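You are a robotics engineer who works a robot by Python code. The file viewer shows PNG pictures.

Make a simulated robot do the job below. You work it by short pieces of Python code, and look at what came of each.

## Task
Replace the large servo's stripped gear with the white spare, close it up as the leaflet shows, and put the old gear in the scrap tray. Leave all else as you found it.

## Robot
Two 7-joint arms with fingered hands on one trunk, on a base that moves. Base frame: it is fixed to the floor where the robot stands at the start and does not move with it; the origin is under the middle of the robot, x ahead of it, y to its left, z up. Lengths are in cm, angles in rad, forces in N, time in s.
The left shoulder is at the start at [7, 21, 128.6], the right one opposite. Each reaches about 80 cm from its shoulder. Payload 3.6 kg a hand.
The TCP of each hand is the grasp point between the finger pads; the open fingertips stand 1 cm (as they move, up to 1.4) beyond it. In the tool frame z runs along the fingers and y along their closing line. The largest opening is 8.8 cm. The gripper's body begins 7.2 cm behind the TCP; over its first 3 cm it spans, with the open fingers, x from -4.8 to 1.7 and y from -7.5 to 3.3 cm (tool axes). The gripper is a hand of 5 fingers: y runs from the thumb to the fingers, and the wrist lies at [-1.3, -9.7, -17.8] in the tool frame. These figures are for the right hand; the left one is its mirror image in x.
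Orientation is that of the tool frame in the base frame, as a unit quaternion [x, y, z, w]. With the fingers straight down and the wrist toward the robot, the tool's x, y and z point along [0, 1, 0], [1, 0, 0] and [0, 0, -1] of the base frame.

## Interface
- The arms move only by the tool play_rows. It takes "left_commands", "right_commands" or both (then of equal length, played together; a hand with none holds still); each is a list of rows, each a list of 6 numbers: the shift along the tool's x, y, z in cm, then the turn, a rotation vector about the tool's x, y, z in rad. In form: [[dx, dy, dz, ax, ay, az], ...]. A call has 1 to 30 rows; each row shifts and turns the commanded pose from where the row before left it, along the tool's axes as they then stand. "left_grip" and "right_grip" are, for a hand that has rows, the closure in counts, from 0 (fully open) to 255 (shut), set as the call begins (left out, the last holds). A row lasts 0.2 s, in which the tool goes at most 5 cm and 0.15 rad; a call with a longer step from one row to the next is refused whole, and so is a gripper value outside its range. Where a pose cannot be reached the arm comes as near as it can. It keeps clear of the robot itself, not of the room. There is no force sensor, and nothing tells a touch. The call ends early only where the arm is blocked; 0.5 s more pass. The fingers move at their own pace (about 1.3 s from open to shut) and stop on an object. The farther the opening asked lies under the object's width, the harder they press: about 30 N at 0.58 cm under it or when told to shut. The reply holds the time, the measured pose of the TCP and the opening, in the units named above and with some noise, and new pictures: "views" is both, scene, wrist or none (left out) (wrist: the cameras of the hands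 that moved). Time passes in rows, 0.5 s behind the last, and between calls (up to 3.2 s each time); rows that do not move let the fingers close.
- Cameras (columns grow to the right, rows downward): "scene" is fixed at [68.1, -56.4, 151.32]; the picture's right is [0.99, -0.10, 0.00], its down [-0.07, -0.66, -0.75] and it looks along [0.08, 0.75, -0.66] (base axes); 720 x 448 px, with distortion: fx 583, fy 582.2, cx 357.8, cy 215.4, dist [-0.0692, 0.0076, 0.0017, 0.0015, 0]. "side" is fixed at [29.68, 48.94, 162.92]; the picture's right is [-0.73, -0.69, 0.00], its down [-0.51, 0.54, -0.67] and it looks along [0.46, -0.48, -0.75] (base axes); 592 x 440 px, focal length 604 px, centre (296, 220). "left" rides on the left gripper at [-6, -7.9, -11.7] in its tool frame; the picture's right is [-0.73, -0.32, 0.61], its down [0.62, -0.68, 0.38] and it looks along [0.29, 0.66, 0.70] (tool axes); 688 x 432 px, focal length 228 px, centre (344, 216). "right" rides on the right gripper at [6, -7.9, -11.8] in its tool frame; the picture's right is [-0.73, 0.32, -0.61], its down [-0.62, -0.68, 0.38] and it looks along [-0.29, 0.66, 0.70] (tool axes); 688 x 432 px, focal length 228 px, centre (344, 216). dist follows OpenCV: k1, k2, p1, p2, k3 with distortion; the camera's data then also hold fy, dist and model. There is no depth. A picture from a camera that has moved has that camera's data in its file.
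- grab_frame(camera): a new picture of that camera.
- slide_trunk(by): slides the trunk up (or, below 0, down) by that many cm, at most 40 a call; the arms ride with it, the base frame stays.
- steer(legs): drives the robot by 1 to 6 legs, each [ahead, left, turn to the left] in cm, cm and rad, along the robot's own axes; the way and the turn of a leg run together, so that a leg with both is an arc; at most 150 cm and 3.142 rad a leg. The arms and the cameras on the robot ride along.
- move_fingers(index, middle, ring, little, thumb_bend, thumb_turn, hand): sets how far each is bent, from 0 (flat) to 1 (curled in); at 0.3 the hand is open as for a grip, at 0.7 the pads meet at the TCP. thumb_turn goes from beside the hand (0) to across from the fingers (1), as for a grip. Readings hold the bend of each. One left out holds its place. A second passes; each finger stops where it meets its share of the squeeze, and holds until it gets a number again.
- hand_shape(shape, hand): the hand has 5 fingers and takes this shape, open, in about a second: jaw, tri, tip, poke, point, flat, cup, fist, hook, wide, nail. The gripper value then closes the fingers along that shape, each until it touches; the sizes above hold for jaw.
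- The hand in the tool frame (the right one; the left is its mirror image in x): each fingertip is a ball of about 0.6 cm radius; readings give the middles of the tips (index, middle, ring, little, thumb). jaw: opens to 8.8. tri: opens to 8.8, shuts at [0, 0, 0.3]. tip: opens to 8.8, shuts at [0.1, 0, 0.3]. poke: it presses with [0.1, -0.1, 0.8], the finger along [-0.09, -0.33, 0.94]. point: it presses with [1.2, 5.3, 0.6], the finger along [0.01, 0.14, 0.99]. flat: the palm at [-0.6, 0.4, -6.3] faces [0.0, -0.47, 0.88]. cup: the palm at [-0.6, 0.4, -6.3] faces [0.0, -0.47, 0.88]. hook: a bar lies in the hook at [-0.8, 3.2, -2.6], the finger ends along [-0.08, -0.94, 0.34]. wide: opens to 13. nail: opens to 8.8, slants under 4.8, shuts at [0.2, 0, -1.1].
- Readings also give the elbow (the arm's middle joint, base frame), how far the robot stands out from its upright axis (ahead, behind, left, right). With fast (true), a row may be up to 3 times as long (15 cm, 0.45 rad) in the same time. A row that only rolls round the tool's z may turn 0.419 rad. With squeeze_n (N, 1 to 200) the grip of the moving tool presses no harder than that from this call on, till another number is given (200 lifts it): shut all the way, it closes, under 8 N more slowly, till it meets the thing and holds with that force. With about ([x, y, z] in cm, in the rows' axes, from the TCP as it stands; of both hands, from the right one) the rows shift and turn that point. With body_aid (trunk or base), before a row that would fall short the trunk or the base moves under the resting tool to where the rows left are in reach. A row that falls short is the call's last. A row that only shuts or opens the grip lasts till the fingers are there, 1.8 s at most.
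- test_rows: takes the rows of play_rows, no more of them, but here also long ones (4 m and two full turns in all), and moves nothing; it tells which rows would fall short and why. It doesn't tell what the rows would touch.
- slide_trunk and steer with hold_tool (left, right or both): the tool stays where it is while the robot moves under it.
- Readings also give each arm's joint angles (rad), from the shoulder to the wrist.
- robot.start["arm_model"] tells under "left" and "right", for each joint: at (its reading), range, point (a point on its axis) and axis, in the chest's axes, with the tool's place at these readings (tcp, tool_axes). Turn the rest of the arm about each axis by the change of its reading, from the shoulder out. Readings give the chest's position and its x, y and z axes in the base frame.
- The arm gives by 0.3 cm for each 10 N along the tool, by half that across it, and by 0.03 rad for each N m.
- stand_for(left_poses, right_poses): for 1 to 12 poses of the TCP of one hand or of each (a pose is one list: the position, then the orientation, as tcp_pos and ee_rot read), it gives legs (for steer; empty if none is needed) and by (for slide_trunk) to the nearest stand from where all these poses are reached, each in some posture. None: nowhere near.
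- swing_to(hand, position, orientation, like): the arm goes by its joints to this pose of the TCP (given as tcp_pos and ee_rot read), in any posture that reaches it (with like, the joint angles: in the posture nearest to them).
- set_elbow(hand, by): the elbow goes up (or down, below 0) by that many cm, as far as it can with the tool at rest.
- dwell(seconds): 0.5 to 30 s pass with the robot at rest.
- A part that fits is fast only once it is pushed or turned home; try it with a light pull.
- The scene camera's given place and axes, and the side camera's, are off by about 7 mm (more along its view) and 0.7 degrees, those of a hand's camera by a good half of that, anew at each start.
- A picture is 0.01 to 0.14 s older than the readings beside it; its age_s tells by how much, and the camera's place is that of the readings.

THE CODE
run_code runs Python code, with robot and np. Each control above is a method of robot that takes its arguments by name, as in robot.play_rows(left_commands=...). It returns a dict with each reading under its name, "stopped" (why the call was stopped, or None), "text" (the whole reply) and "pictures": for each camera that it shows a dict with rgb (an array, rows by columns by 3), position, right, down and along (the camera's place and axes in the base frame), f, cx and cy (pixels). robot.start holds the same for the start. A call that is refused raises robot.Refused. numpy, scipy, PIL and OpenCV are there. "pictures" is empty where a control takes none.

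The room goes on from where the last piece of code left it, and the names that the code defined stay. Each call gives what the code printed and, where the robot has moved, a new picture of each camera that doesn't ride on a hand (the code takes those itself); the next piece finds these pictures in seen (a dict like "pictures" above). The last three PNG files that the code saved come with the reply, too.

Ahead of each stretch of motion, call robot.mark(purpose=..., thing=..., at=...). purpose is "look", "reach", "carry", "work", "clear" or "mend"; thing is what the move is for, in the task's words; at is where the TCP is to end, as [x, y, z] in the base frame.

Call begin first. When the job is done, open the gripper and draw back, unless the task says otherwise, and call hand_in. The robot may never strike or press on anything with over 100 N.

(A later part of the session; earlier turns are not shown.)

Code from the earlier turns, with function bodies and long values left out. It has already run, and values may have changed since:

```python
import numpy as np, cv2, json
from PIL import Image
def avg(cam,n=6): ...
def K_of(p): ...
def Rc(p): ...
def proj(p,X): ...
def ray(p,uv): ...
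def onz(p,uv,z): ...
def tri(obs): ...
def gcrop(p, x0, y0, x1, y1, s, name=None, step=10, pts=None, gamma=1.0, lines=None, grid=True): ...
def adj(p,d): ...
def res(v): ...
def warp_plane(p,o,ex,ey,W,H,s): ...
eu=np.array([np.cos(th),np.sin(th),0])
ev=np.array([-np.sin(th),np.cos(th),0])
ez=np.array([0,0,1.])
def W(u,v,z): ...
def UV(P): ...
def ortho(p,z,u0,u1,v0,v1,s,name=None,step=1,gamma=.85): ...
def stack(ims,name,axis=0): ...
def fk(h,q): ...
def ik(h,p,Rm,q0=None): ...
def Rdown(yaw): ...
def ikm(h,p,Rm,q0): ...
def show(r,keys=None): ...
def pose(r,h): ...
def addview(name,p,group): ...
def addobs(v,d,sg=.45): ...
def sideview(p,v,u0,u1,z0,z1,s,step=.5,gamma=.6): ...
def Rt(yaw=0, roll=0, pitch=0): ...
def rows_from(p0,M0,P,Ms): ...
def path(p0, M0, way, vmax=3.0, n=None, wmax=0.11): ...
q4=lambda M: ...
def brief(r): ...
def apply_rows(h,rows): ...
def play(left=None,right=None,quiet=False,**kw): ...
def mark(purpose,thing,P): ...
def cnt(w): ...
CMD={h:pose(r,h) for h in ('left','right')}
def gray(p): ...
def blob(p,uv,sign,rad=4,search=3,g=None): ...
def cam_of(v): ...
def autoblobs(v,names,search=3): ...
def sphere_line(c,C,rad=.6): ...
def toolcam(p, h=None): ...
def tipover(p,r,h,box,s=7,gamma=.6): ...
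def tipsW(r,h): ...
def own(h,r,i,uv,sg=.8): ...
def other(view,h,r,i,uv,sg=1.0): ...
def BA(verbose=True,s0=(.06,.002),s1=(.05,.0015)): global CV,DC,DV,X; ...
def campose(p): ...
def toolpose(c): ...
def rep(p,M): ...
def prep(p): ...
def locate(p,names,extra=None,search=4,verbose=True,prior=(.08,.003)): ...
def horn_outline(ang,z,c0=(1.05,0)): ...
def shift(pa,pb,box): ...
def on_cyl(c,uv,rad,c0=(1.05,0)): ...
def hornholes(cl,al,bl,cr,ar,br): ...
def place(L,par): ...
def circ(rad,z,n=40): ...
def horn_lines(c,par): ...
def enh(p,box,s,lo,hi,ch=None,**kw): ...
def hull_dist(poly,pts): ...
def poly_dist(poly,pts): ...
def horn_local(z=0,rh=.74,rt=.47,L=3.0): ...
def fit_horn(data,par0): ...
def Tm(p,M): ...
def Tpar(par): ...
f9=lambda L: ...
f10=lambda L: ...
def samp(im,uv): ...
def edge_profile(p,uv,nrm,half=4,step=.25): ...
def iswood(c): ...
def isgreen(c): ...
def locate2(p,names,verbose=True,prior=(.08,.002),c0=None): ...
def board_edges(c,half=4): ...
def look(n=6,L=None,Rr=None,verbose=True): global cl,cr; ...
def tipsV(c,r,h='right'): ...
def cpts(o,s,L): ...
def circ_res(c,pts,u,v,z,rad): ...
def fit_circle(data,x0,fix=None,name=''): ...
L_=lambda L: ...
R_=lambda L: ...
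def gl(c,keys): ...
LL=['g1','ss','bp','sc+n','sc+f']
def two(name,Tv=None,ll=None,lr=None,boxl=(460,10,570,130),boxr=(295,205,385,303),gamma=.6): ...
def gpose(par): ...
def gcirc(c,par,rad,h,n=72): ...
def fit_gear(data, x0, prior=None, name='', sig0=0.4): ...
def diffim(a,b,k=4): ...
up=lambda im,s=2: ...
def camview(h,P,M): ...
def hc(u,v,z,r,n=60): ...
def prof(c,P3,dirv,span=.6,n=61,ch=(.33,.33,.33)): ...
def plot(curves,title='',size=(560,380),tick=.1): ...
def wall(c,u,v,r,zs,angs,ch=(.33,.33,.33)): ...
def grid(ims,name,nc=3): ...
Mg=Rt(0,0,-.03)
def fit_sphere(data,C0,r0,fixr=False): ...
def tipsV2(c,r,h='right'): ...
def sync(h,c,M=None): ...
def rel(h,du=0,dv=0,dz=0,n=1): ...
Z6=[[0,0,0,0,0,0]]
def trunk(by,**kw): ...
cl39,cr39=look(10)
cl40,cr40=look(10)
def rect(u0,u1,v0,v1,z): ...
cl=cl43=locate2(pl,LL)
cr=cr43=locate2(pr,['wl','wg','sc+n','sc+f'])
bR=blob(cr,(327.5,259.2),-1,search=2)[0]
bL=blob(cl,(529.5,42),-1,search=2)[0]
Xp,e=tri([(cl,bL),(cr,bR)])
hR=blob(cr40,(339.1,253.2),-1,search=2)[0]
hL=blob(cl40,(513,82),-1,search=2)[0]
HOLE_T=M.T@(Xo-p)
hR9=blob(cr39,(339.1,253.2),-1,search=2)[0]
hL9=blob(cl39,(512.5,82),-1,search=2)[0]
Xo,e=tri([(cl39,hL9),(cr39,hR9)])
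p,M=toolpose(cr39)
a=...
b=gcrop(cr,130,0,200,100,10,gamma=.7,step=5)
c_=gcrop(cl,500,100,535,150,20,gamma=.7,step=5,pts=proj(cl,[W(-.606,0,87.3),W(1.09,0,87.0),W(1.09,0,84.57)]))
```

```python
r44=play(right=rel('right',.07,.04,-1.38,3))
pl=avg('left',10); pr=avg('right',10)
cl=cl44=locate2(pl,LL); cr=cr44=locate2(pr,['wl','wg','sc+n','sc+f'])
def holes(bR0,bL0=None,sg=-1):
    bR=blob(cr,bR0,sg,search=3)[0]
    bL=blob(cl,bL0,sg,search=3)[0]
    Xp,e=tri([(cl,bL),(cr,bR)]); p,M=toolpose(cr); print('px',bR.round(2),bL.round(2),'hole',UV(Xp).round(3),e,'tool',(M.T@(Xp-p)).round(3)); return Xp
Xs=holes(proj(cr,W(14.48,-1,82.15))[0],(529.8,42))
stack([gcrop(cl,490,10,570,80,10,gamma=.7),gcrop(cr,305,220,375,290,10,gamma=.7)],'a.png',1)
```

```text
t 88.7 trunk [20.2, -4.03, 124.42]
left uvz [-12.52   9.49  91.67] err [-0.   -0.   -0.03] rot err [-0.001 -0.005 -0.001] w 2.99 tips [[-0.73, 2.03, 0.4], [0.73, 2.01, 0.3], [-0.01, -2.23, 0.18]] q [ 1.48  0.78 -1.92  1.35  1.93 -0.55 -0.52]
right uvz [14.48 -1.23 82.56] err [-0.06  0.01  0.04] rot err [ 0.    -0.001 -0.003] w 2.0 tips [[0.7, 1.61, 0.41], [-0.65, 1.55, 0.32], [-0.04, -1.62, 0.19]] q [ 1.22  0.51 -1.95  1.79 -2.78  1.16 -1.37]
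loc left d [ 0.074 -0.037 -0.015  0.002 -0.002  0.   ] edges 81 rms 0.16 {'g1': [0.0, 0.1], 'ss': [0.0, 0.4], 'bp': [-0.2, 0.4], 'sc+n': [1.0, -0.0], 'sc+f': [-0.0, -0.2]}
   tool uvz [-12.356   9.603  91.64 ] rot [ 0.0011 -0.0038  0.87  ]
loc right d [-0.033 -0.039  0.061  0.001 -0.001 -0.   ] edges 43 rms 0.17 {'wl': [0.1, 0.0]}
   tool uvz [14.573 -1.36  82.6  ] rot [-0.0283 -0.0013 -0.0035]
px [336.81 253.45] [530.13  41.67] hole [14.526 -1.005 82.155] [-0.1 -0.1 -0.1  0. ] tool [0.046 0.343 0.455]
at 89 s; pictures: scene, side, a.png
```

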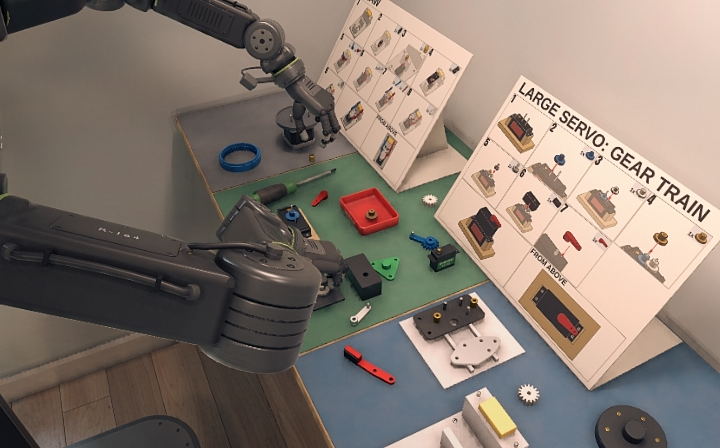

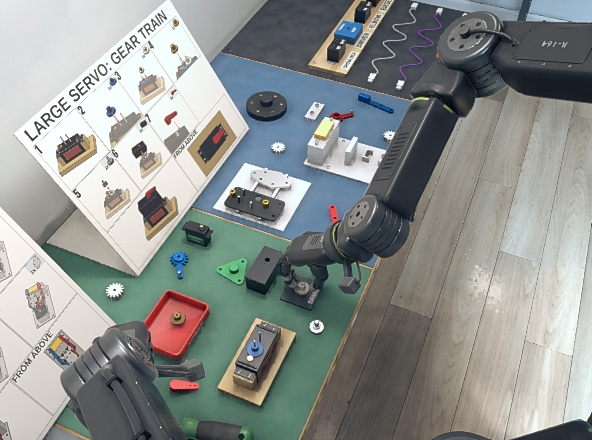

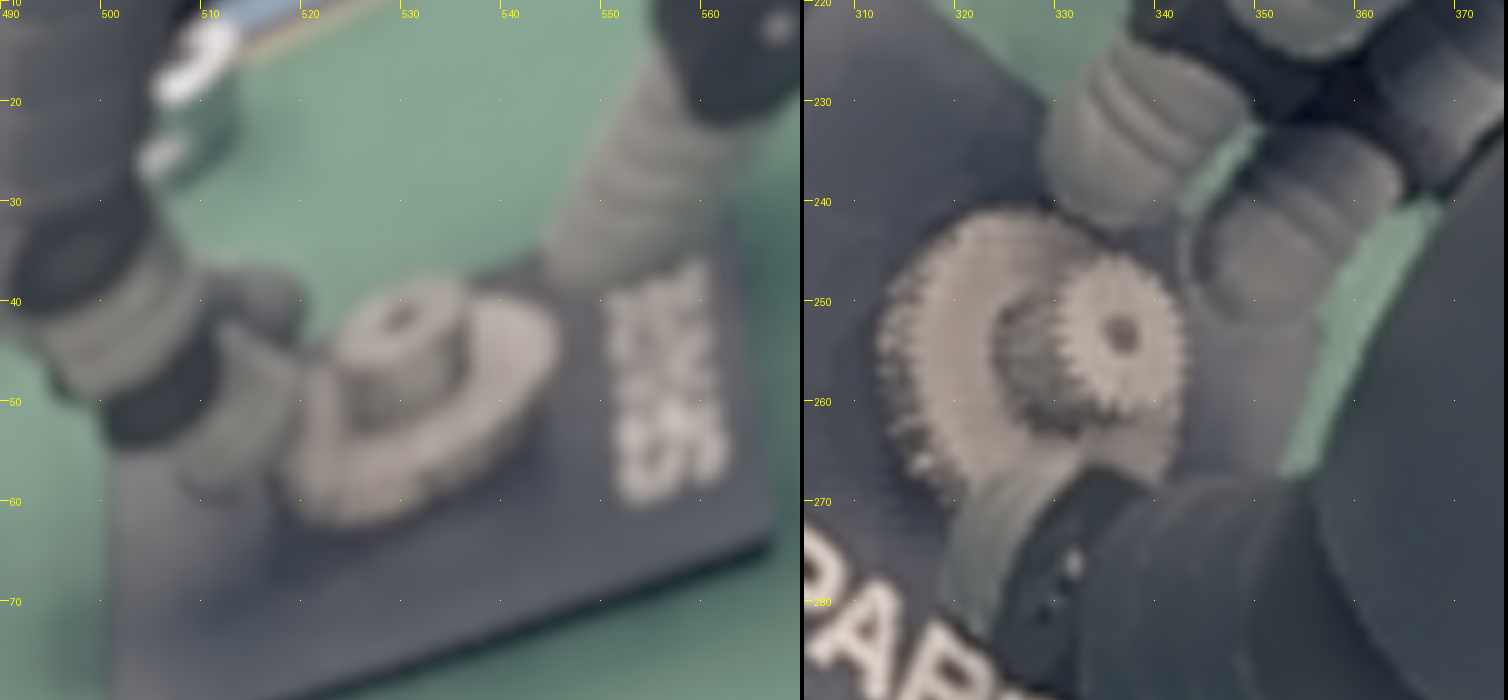

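```python
r45=play(right=rel('right',-.03,.04,-.23)+Z6*6,right_grip=250,squeeze_n=1.5)
pl=avg('left',10); pr=avg('right',10)
cl=cl45=locate2(pl,LL); cr=cr45=locate2(pr,['wl','wg','sc+n','sc+f'])
Xs=holes((339,253.2),(529.8,42))
stack([gcrop(cl,490,10,570,80,10,gamma=.7),gcrop(cr,305,220,375,290,10,gamma=.7)],'a.png',1)
```

```text
t 90.2 trunk [20.2, -4.02, 124.42]
left uvz [-12.53   9.49  91.67] err [-0.01  0.   -0.03] rot err [-0.001 -0.005 -0.001] w 2.99 tips [[-0.73, 2.03, 0.4], [0.73, 2.01, 0.3], [-0.01, -2.23, 0.18]] q [ 1.48  0.78 -1.92  1.35  1.93 -0.55 -0.52]
right uvz [14.35 -1.17 82.32] err [-0.16  0.03  0.03] rot err [-0.003  0.001 -0.001] w 1.0 tips [[0.74, 1.08, 0.28], [-0.68, 0.96, 0.3], [0.01, -1.0, 0.18]] q [ 1.21  0.5  -1.95  1.78 -2.79  1.16 -1.37]
loc left d [ 0.077 -0.039 -0.007  0.002 -0.002  0.   ] edges 81 rms 0.16 {'g1': [0.0, 0.0], 'ss': [0.0, 0.5], 'bp': [-0.2, 0.4], 'sc+n': [1.1, -0.1], 'sc+f': [-0.0, 0.1]}
   tool uvz [-12.357   9.607  91.633] rot [ 0.0011 -0.0039  0.8701]
loc right d [ 0.069  0.043  0.09   0.001 -0.001 -0.001] edges 41 rms 0.17 {'wl': [-0.0, -0.1]}
   tool uvz [14.467 -1.262 82.293] rot [-0.0308 -0.0017 -0.005 ]
px [339.5  253.73] [530.09  41.82] hole [14.471 -1.007 82.165] [ 0.  0.  0. -0.] tool [-0.006  0.251  0.136]
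at 90 s; pictures: scene, side, a.png
```

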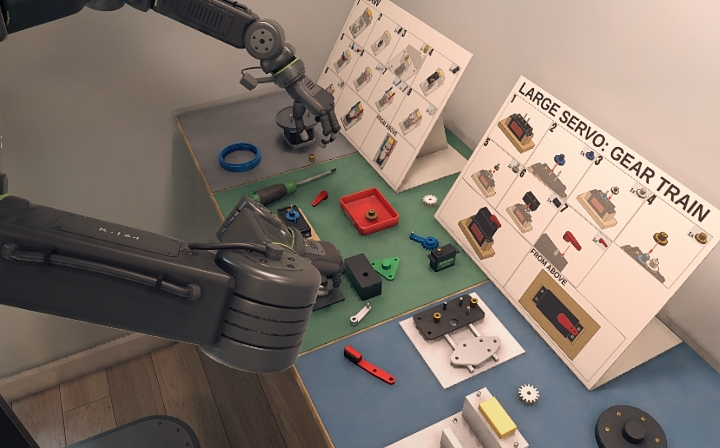

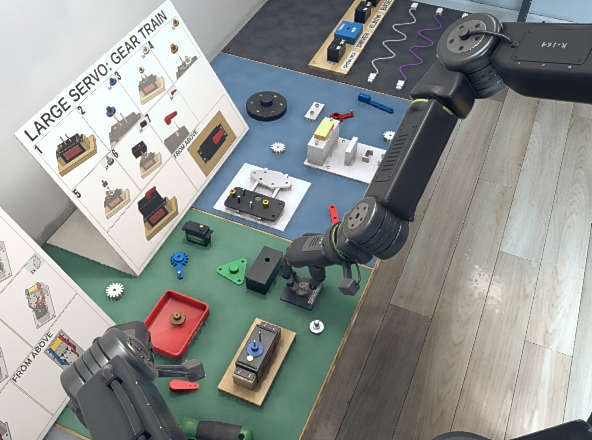

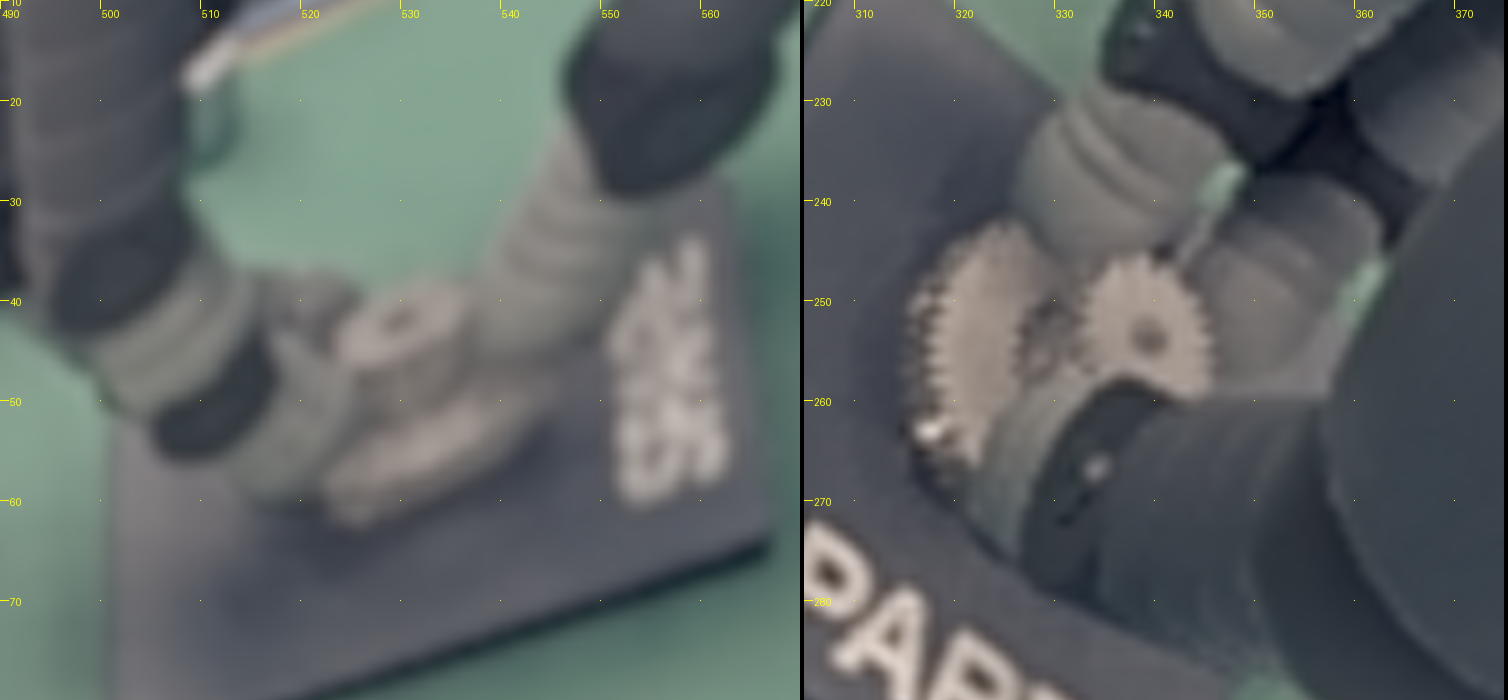

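```python
mark('carry','white spare gear',W(1.09,-.26,87.6))
r46=play(right=rel('right',0,0,.2)+rel('right',0,0,.25)+rel('right',0,0,.35))
pl=avg('left',10); pr=avg('right',10)
cl=cl46=locate2(pl,LL); cr=cr46=locate2(pr,['wl','wg','sc+n','sc+f'])
Xs=holes((339,253.2),proj(cl,toolpose(cr)[0]+toolpose(cr)[1]@HOLE_T)[0])
stack([gcrop(cl,490,10,570,80,10,gamma=.7),gcrop(cr,305,220,375,290,10,gamma=.7)],'a.png',1)
stack([gcrop(c,310,228,360,278,12,gamma=.6) for c in (cr40,cr45,cr46)],'b.png',1)
```

```text
t 91.4 trunk [20.2, -4.03, 124.42]
left uvz [-12.52   9.49  91.67] err [-0.   -0.   -0.03] rot err [-0.001 -0.005 -0.001] w 2.99 tips [[-0.73, 2.03, 0.4], [0.73, 2.01, 0.3], [-0.01, -2.23, 0.18]] q [ 1.48  0.78 -1.92  1.35  1.93 -0.55 -0.52]
right uvz [14.43 -1.27 83.09] err [-0.08 -0.07 -0.  ] rot err [ 0.001  0.001 -0.004] w 1.0 tips [[0.75, 0.95, 0.32], [-0.68, 0.96, 0.3], [0.01, -1.0, 0.18]] q [ 1.23  0.51 -1.94  1.81 -2.77  1.18 -1.38]
loc left d [ 0.075 -0.042 -0.011  0.002 -0.002  0.   ] edges 81 rms 0.16 {'g1': [0.0, 0.0], 'ss': [-0.0, 0.4], 'bp': [-0.2, 0.4], 'sc+n': [1.1, -0.0], 'sc+f': [-0.0, -0.2]}
   tool uvz [-12.358   9.607  91.638] rot [ 0.0012 -0.0039  0.87  ]
loc right d [-0.015  0.053  0.011  0.     0.001 -0.   ] edges 46 rms 0.2 {'wl': [-0.0, -0.2]}
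   tool uvz [14.471 -1.283 83.14 ] rot [-0.0294 -0.0001 -0.0054]
px [339.67 254.38] [529.97  34.78] hole [14.543 -1.008 82.925] [-0.1 -0.1 -0.1  0. ] tool [-0.074  0.269  0.223]
at 91 s; pictures: scene, side, a.png, b.png
```

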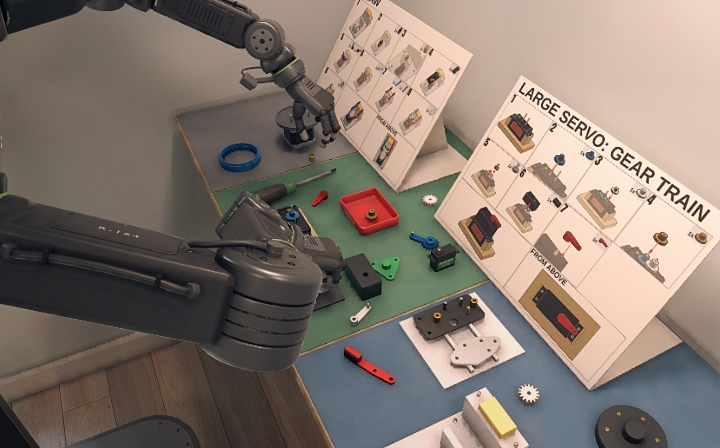

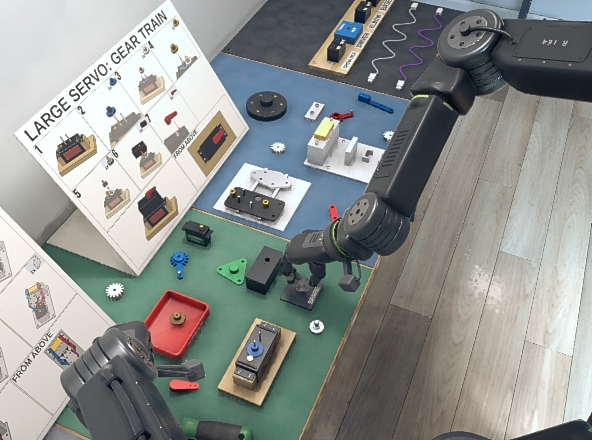

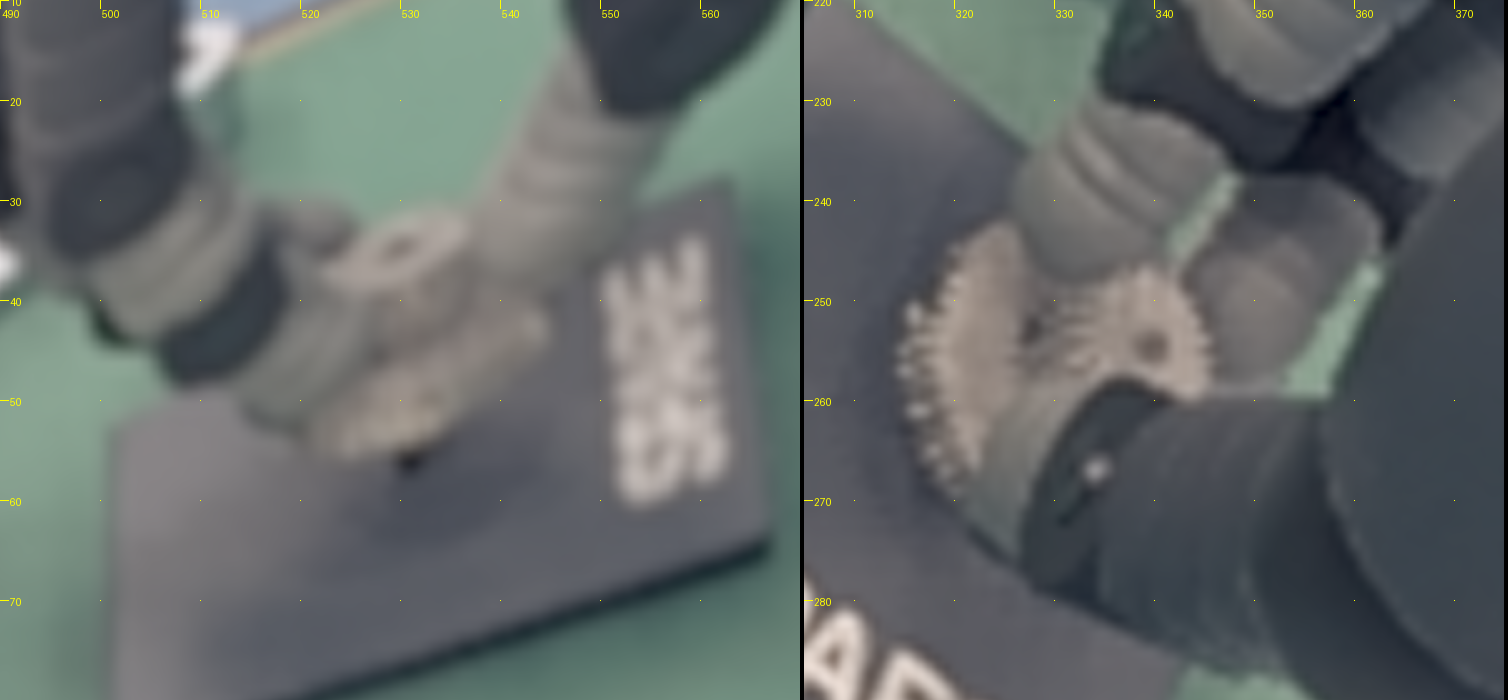

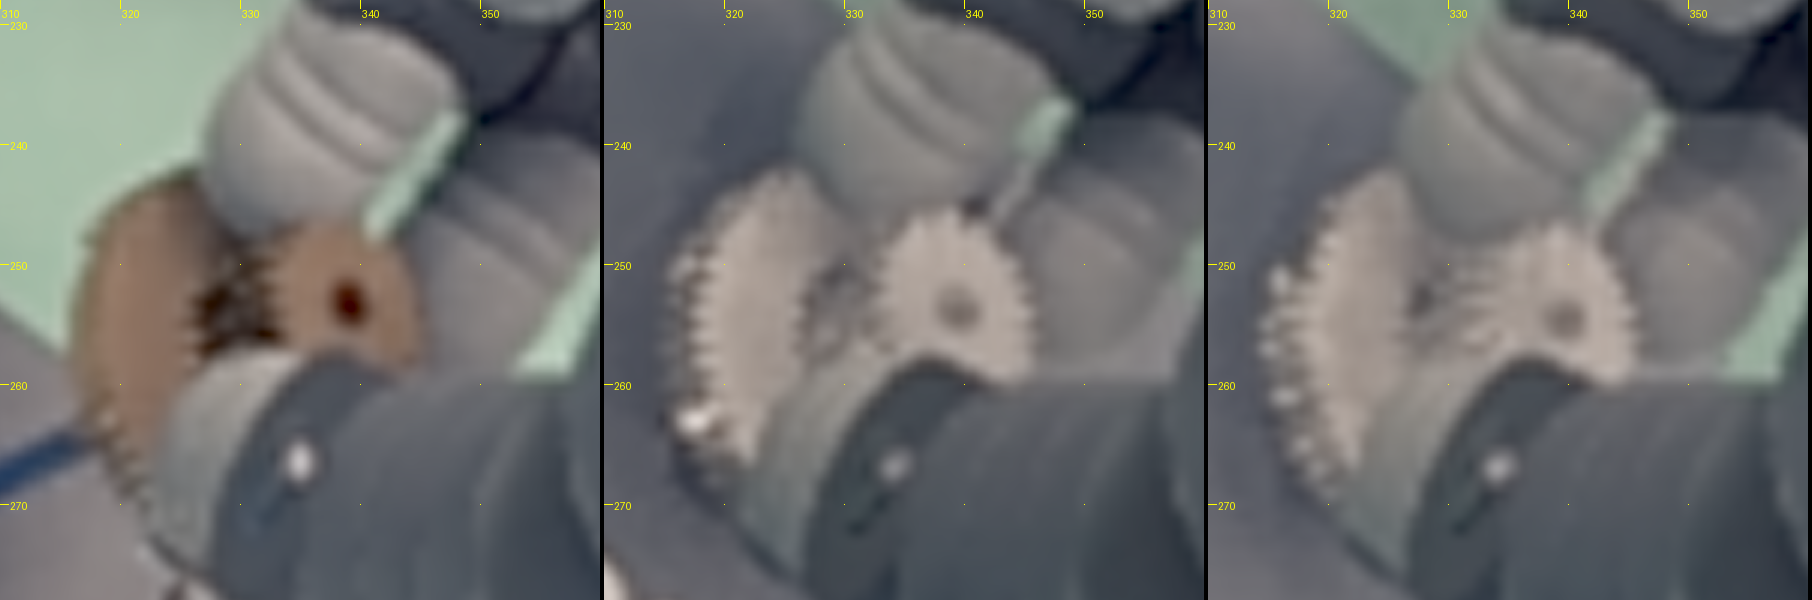

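```python
def gl_(c,top,lean=(0,0),kind='white'):
    a=lean[0]*eu+lean[1]*ev+ez; a/=np.linalg.norm(a); e1=np.cross(a,ev);e1/=np.linalg.norm(e1);e2=np.cross(a,e1)
    t=np.linspace(0,2*np.pi,60); C=np.outer(np.cos(t),e1)+np.outer(np.sin(t),e2)
    return [proj(c,top-h*a+r*C) for r,h in GM[kind]]
GM={'white':[(.16,0),(.58,0),(.58,.86),(1.22,.86),(1.22,1.26)],'brass':[(.16,0),(.6,0),(.6,.84),(1.2,.84),(1.2,1.24)]}
ax_=proj(cl,[W(14.48,-1,z) for z in (80.28,80.5,80.75,81.0)])
a=gcrop(cl46,510,22,555,67,20,gamma=.7,step=5,pts=ax_,lines=gl_(cl46,Xs)); b=gcrop(cl45,510,22,555,67,20,gamma=.7,step=5,lines=gl_(cl45,W(14.48,-1.005,82.16)))
stack([b,a],'a.png',1)
a=gcrop(cr46,310,235,355,280,20,gamma=.7,step=5,lines=gl_(cr46,Xs)); b=gcrop(cr45,310,235,355,280,20,gamma=.7,step=5,lines=gl_(cr45,W(14.471,-1.007,82.165)))
stack([b,a],'b.png',1)
```

```text
at 91 s; pictures: a.png, b.png
```

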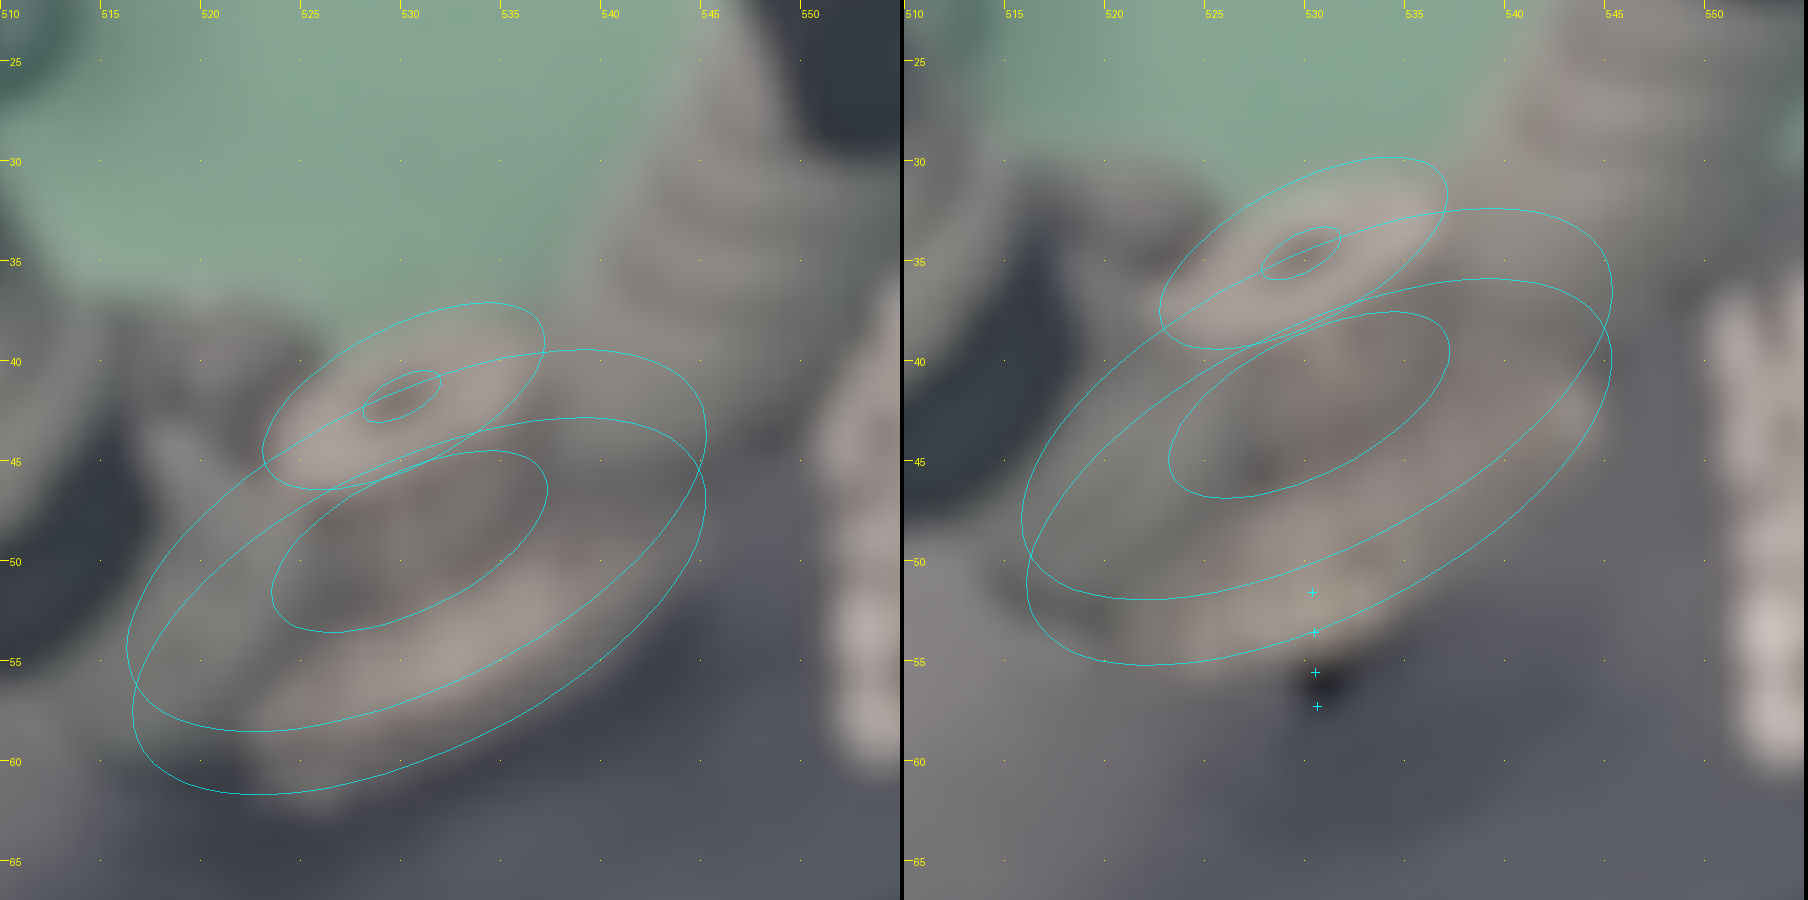

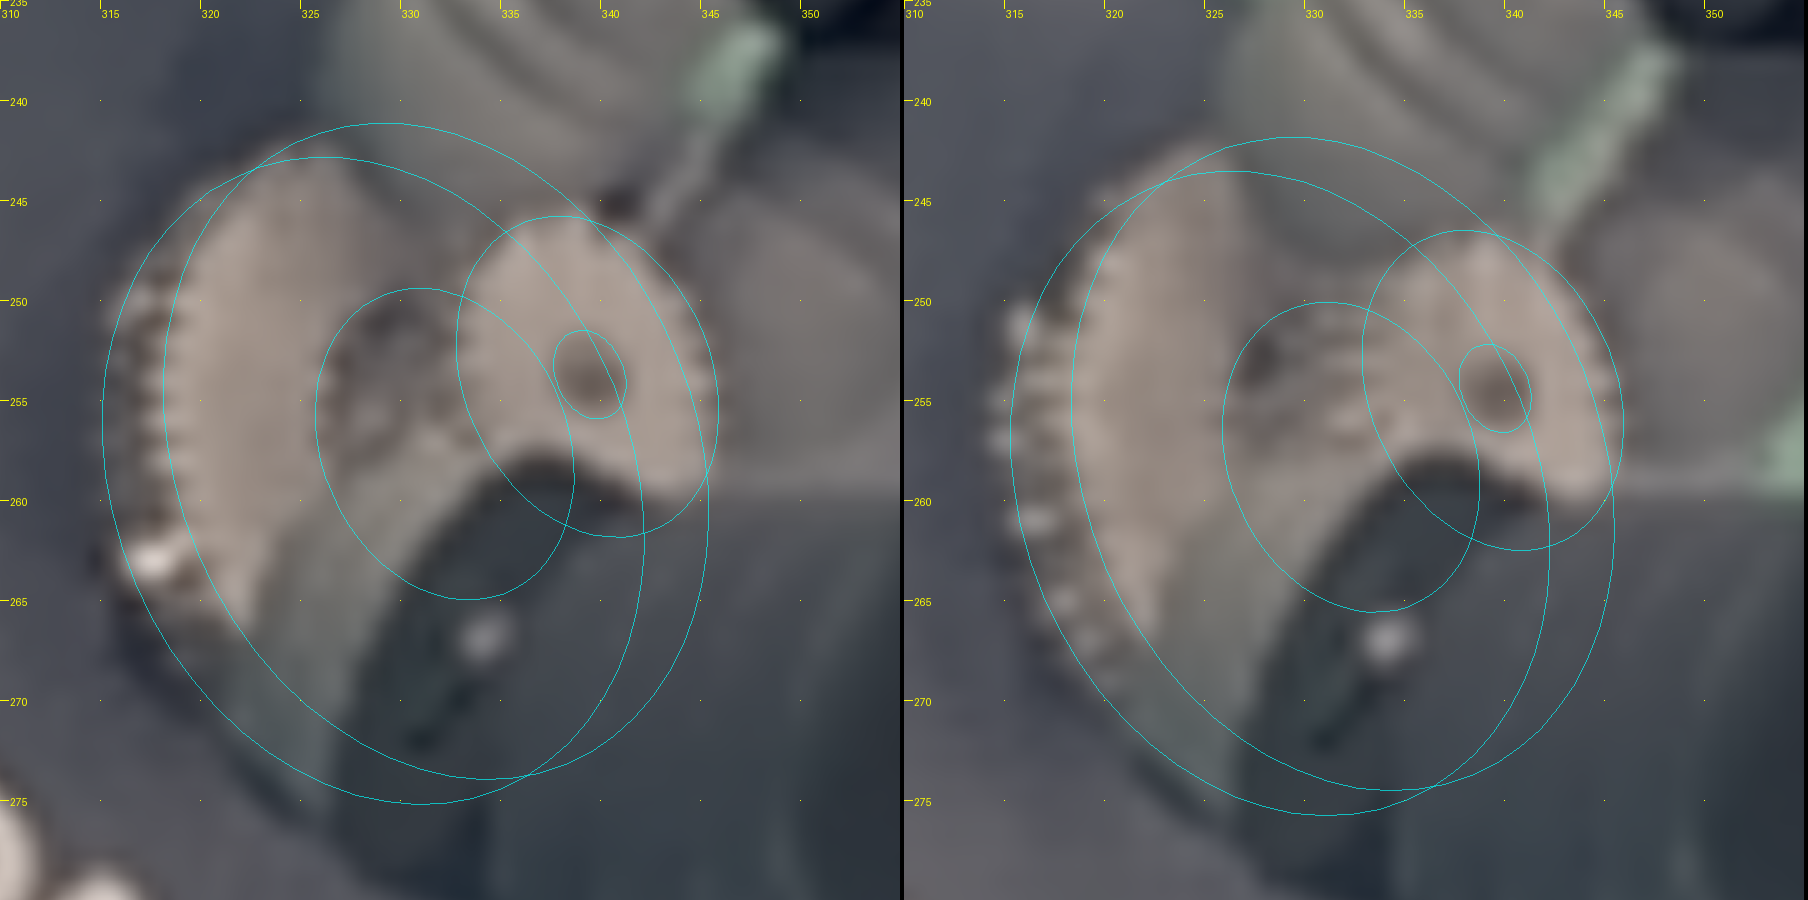

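```python
sync('right',cr)
p0=UV(CMD['right'][0])
rows=path(*CMD['right'],[(W(p0[0],p0[1],84.9),Mg),(W(p0[0]-.3,p0[1],86.3),Mg),(W(8,-.7,89.7),Mg),(W(1.06,-.27,89.55),Mg)],vmax=2.2)
P_=[];pp,MM=CMD['right']
for w in rows: pp=pp+MM@np.array(w[:3]); P_.append(UV(pp).round(2))
print(np.array(P_))
r47=play(right=rows)
cl47,cr47=look(12,Rr=['wl','wg','sc+n','sc+f'])
Xs=holes((339.6,254.4),proj(cl,toolpose(cr)[0]+toolpose(cr)[1]@HOLE_T)[0])
a=gcrop(cl,485,65,545,125,15,gamma=.7,step=5,lines=gl_(cl,Xs)); b=gcrop(cr,300,230,360,290,15,gamma=.7,step=5,lines=gl_(cr,Xs))
stack([a,b],'a.png',1)
a=gcrop(cl,485,65,545,125,15,gamma=.7,step=5); b=gcrop(cr,300,230,360,290,15,gamma=.7,step=5)
stack([a,b],'b.png',1)
```

```text
[[14.47 -1.28 84.16]
 [14.4  -1.28 85.51]
 [13.88 -1.27 86.81]
 [12.61 -1.15 88.01]
 [10.71 -0.96 89.06]
 [ 8.65 -0.76 89.65]
 [ 6.82 -0.61 89.7 ]
 [ 5.08 -0.49 89.69]
 [ 3.49 -0.4  89.66]
 [ 2.13 -0.32 89.61]
 [ 1.06 -0.27 89.55]]
t 94.2 trunk [20.22, -3.88, 124.74]
left uvz [-12.55   9.48  91.67] err [-0.02 -0.   -0.03] rot err [-0.001 -0.005  0.002] w 2.99 tips [[-0.73, 2.03, 0.4], [0.73, 2.01, 0.3], [-0.01, -2.23, 0.18]] q [ 1.48  0.78 -1.92  1.35  1.93 -0.55 -0.52]
right uvz [ 1.07 -0.23 89.44] err [ 0.01  0.04 -0.11] rot err [ 0.001  0.001 -0.004] w 1.0 tips [[0.75, 0.95, 0.32], [-0.68, 0.96, 0.3], [0.01, -1.0, 0.18]] q [ 1.47  0.08 -2.03  1.62 -2.44  1.24 -1.25]
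loc left d [ 0.081 -0.04   0.008  0.002 -0.002 -0.   ] edges 81 rms 0.15 {'g1': [-0.1, -0.0], 'ss': [0.2, 0.3], 'bp': [-0.2, 0.3], 'sc+n': [0.8, -0.3], 'sc+f': [0.2, -0.0]}
   tool uvz [-12.375   9.612  91.62 ] rot [ 0.0012 -0.0037  0.8702]
loc right d [ 0.057  0.003  0.     0.001 -0.001  0.   ] edges 63 rms 0.17 {'wl': [-0.2, -0.0], 'sc+n': [-1.0, -0.7], 'sc+f': [-0.5, -0.2]}
   tool uvz [ 1.086 -0.311 89.507] rot [-0.031  -0.002  -0.0031]
px [339.55 254.28] [513.6  85.4] hole [ 1.174  0.005 89.238] [-0.1 -0.1 -0.1  0. ] tool [-0.089  0.307  0.279]
at 94 s; pictures: scene, side, a.png, b.png
```

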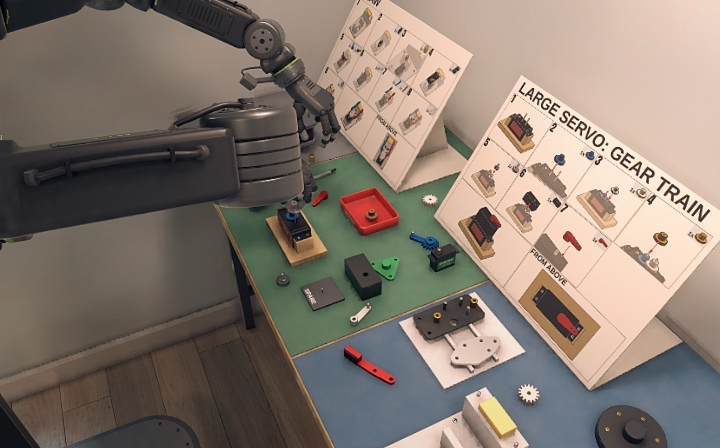

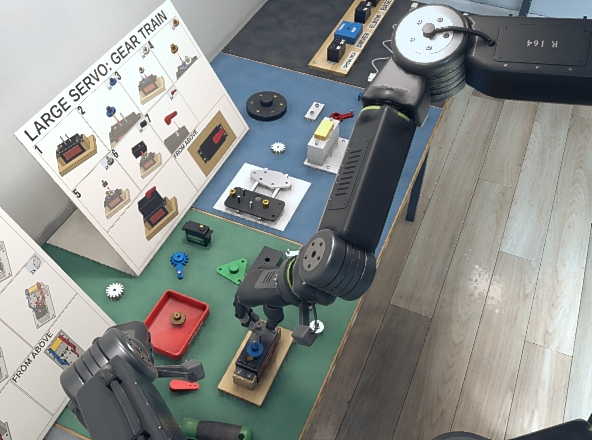

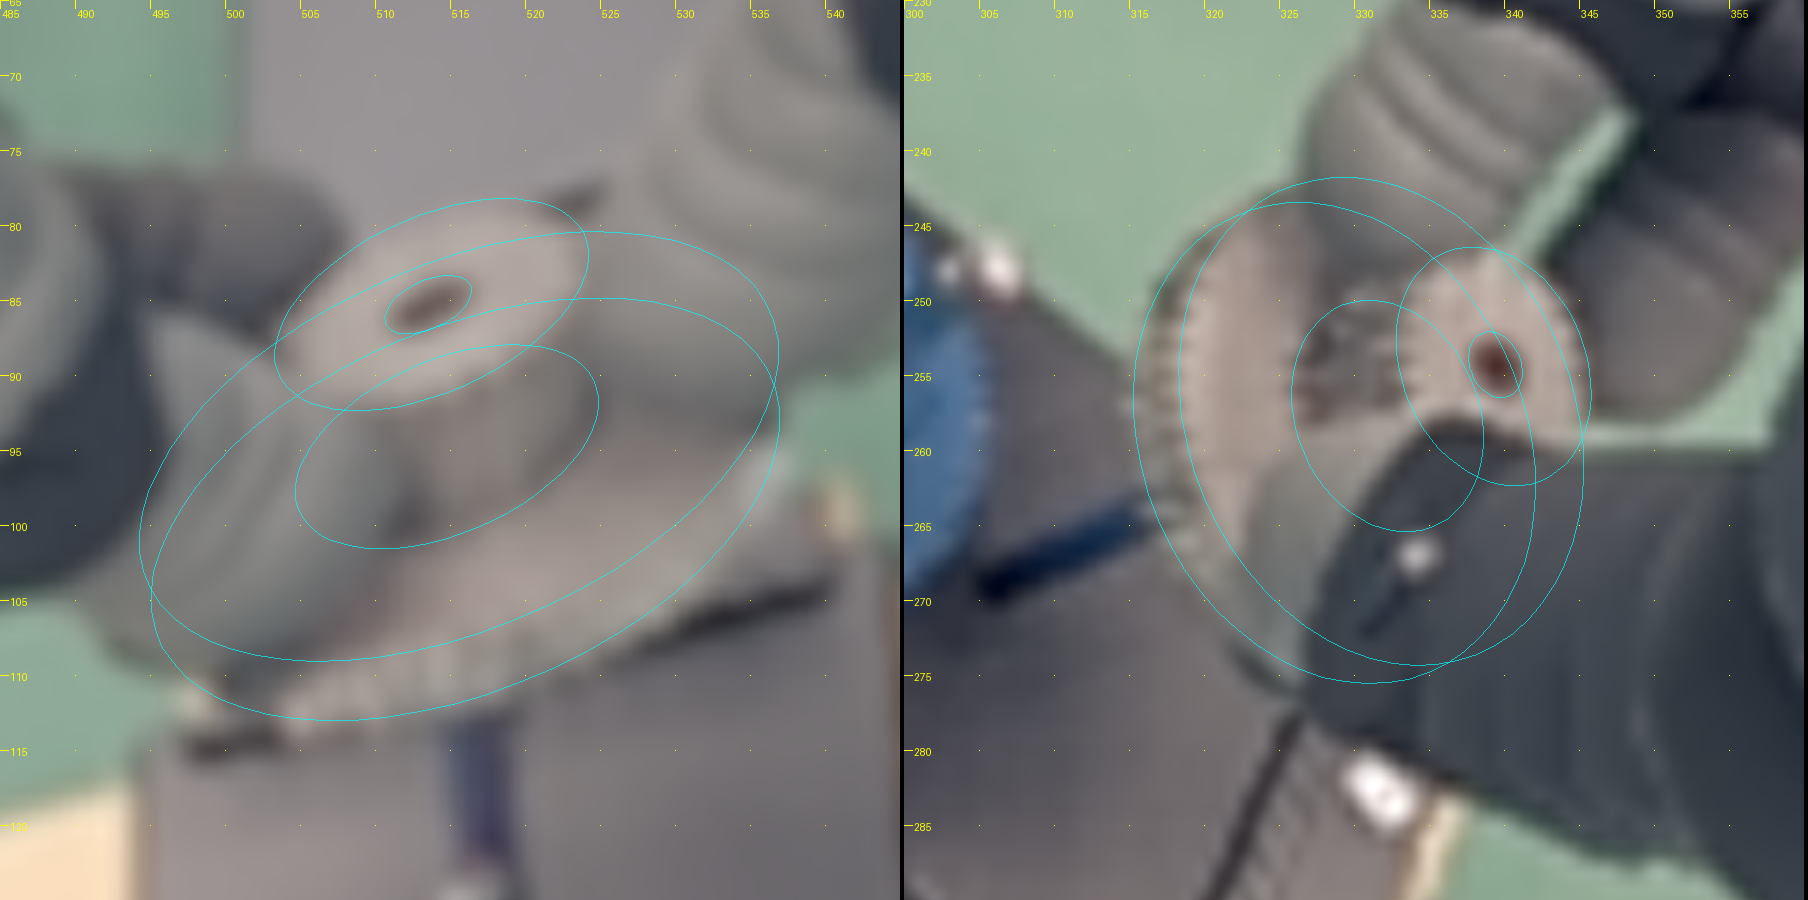

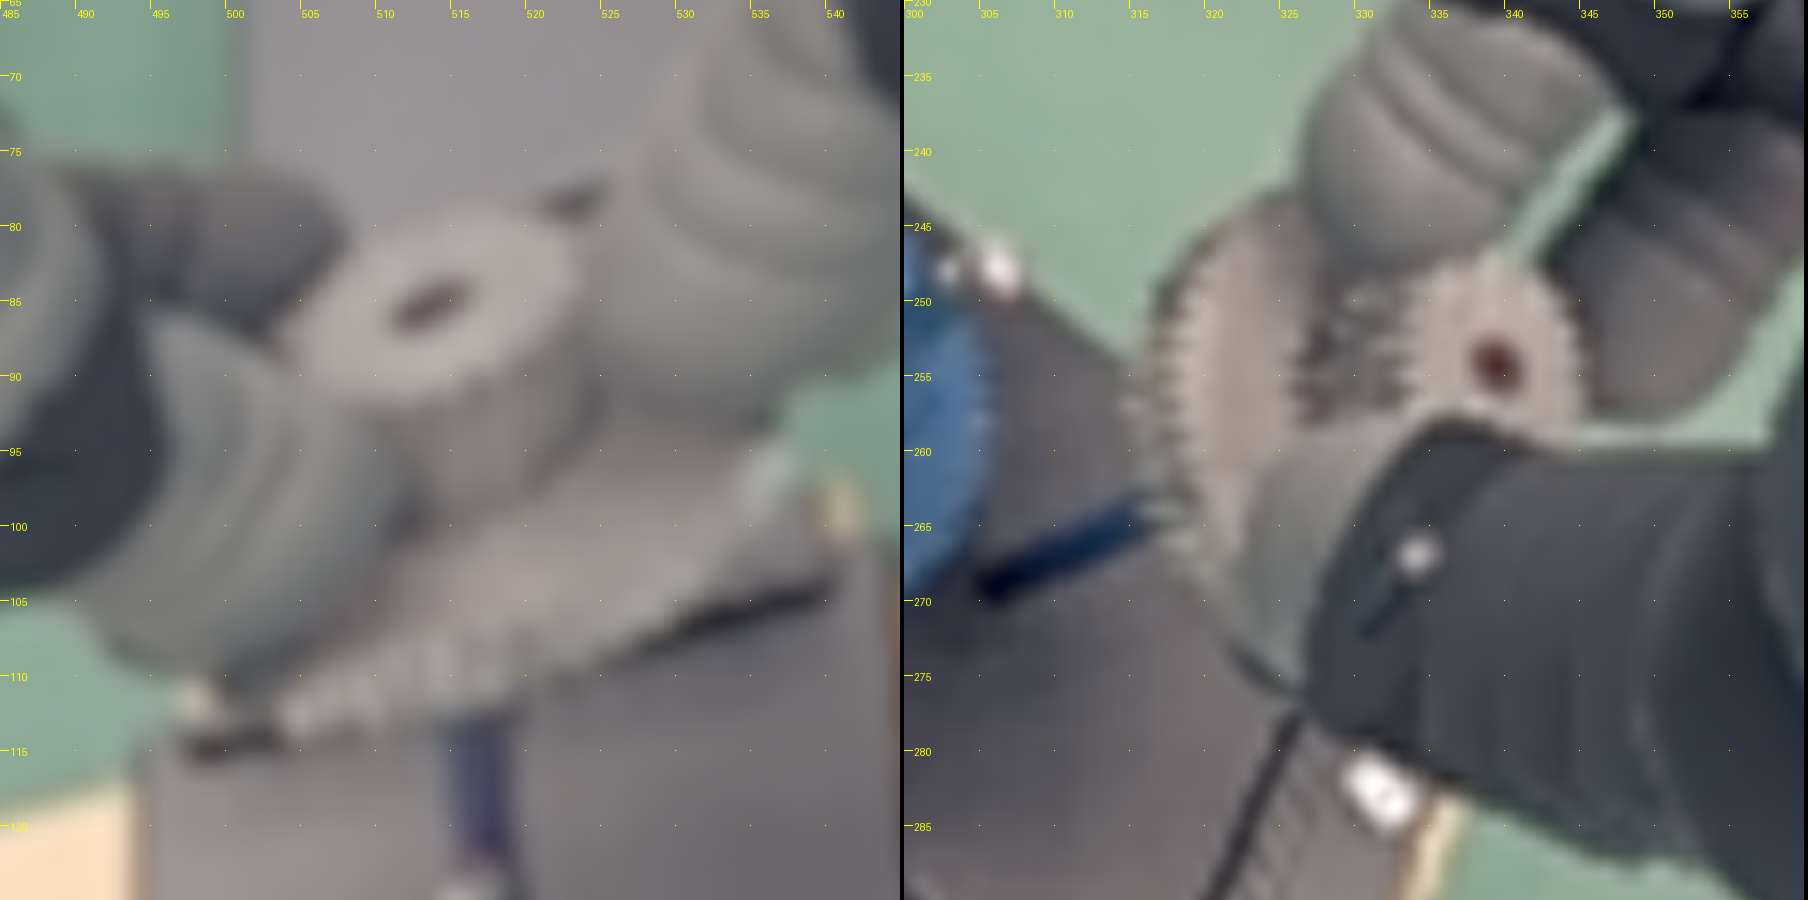

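```python
def inhand(px=(339.6,254.4),boxl=(485,65,545,125),lines=False,kind='white'):
    global Xs
    look(10,Rr=['wl','wg','sc+n','sc+f'])
    Xs=holes(px,proj(cl,toolpose(cr)[0]+toolpose(cr)[1]@HOLE_T)[0])
    a=gcrop(cl,*boxl,15,gamma=.7,step=5,lines=gl_(cl,Xs,kind=kind) if lines else None); b=gcrop(cr,300,230,360,290,15,gamma=.7,step=5,lines=gl_(cr,Xs,kind=kind) if lines else None)
    stack([a,b],'a.png',1); return cl,cr
r48=trunk(-.5)
cl48,cr48=inhand()
```

```text
t 94.9 trunk [20.28, -3.94, 124.26]
left uvz [-12.5    9.48  91.05] err [ 0.03 -0.01 -0.15] rot err [-0.002 -0.004 -0.001] w 2.99 tips [[-0.73, 2.03, 0.4], [0.73, 2.01, 0.3], [-0.01, -2.23, 0.18]] q [ 1.47  0.78 -1.92  1.35  1.93 -0.55 -0.52]
right uvz [ 0.98 -0.3  88.97] err [-0.08 -0.03 -0.08] rot err [ 0.001  0.001 -0.004] w 1.0 tips [[0.75, 0.95, 0.32], [-0.68, 0.96, 0.3], [0.01, -1.0, 0.18]] q [ 1.47  0.08 -2.03  1.62 -2.43  1.24 -1.25]
loc left d [ 0.03  -0.099  0.01   0.001 -0.001  0.   ] edges 81 rms 0.18 {'g1': [-0.1, 0.1], 'ss': [0.3, 0.1], 'bp': [-0.1, 0.6], 'sc+n': [0.8, -0.4], 'sc+f': [0.2, -0.1]}
   tool uvz [-12.441   9.602  91.1  ] rot [ 0.0005 -0.0042  0.8699]
loc right d [ 0.124 -0.104 -0.058  0.    -0.002 -0.001] edges 63 rms 0.21 {'wl': [-0.1, 0.1], 'sc+n': [-0.8, -0.6], 'sc+f': [-0.6, -0.6]}
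   tool uvz [ 1.032 -0.294 89.012] rot [-0.0306 -0.0028 -0.0037]
px [339.54 254.24] [513.63  84.6 ] hole [ 1.096 -0.01  88.799] [-0. -0. -0.  0.] tool [-0.064  0.277  0.222]
at 95 s; pictures: scene, side, a.png
```

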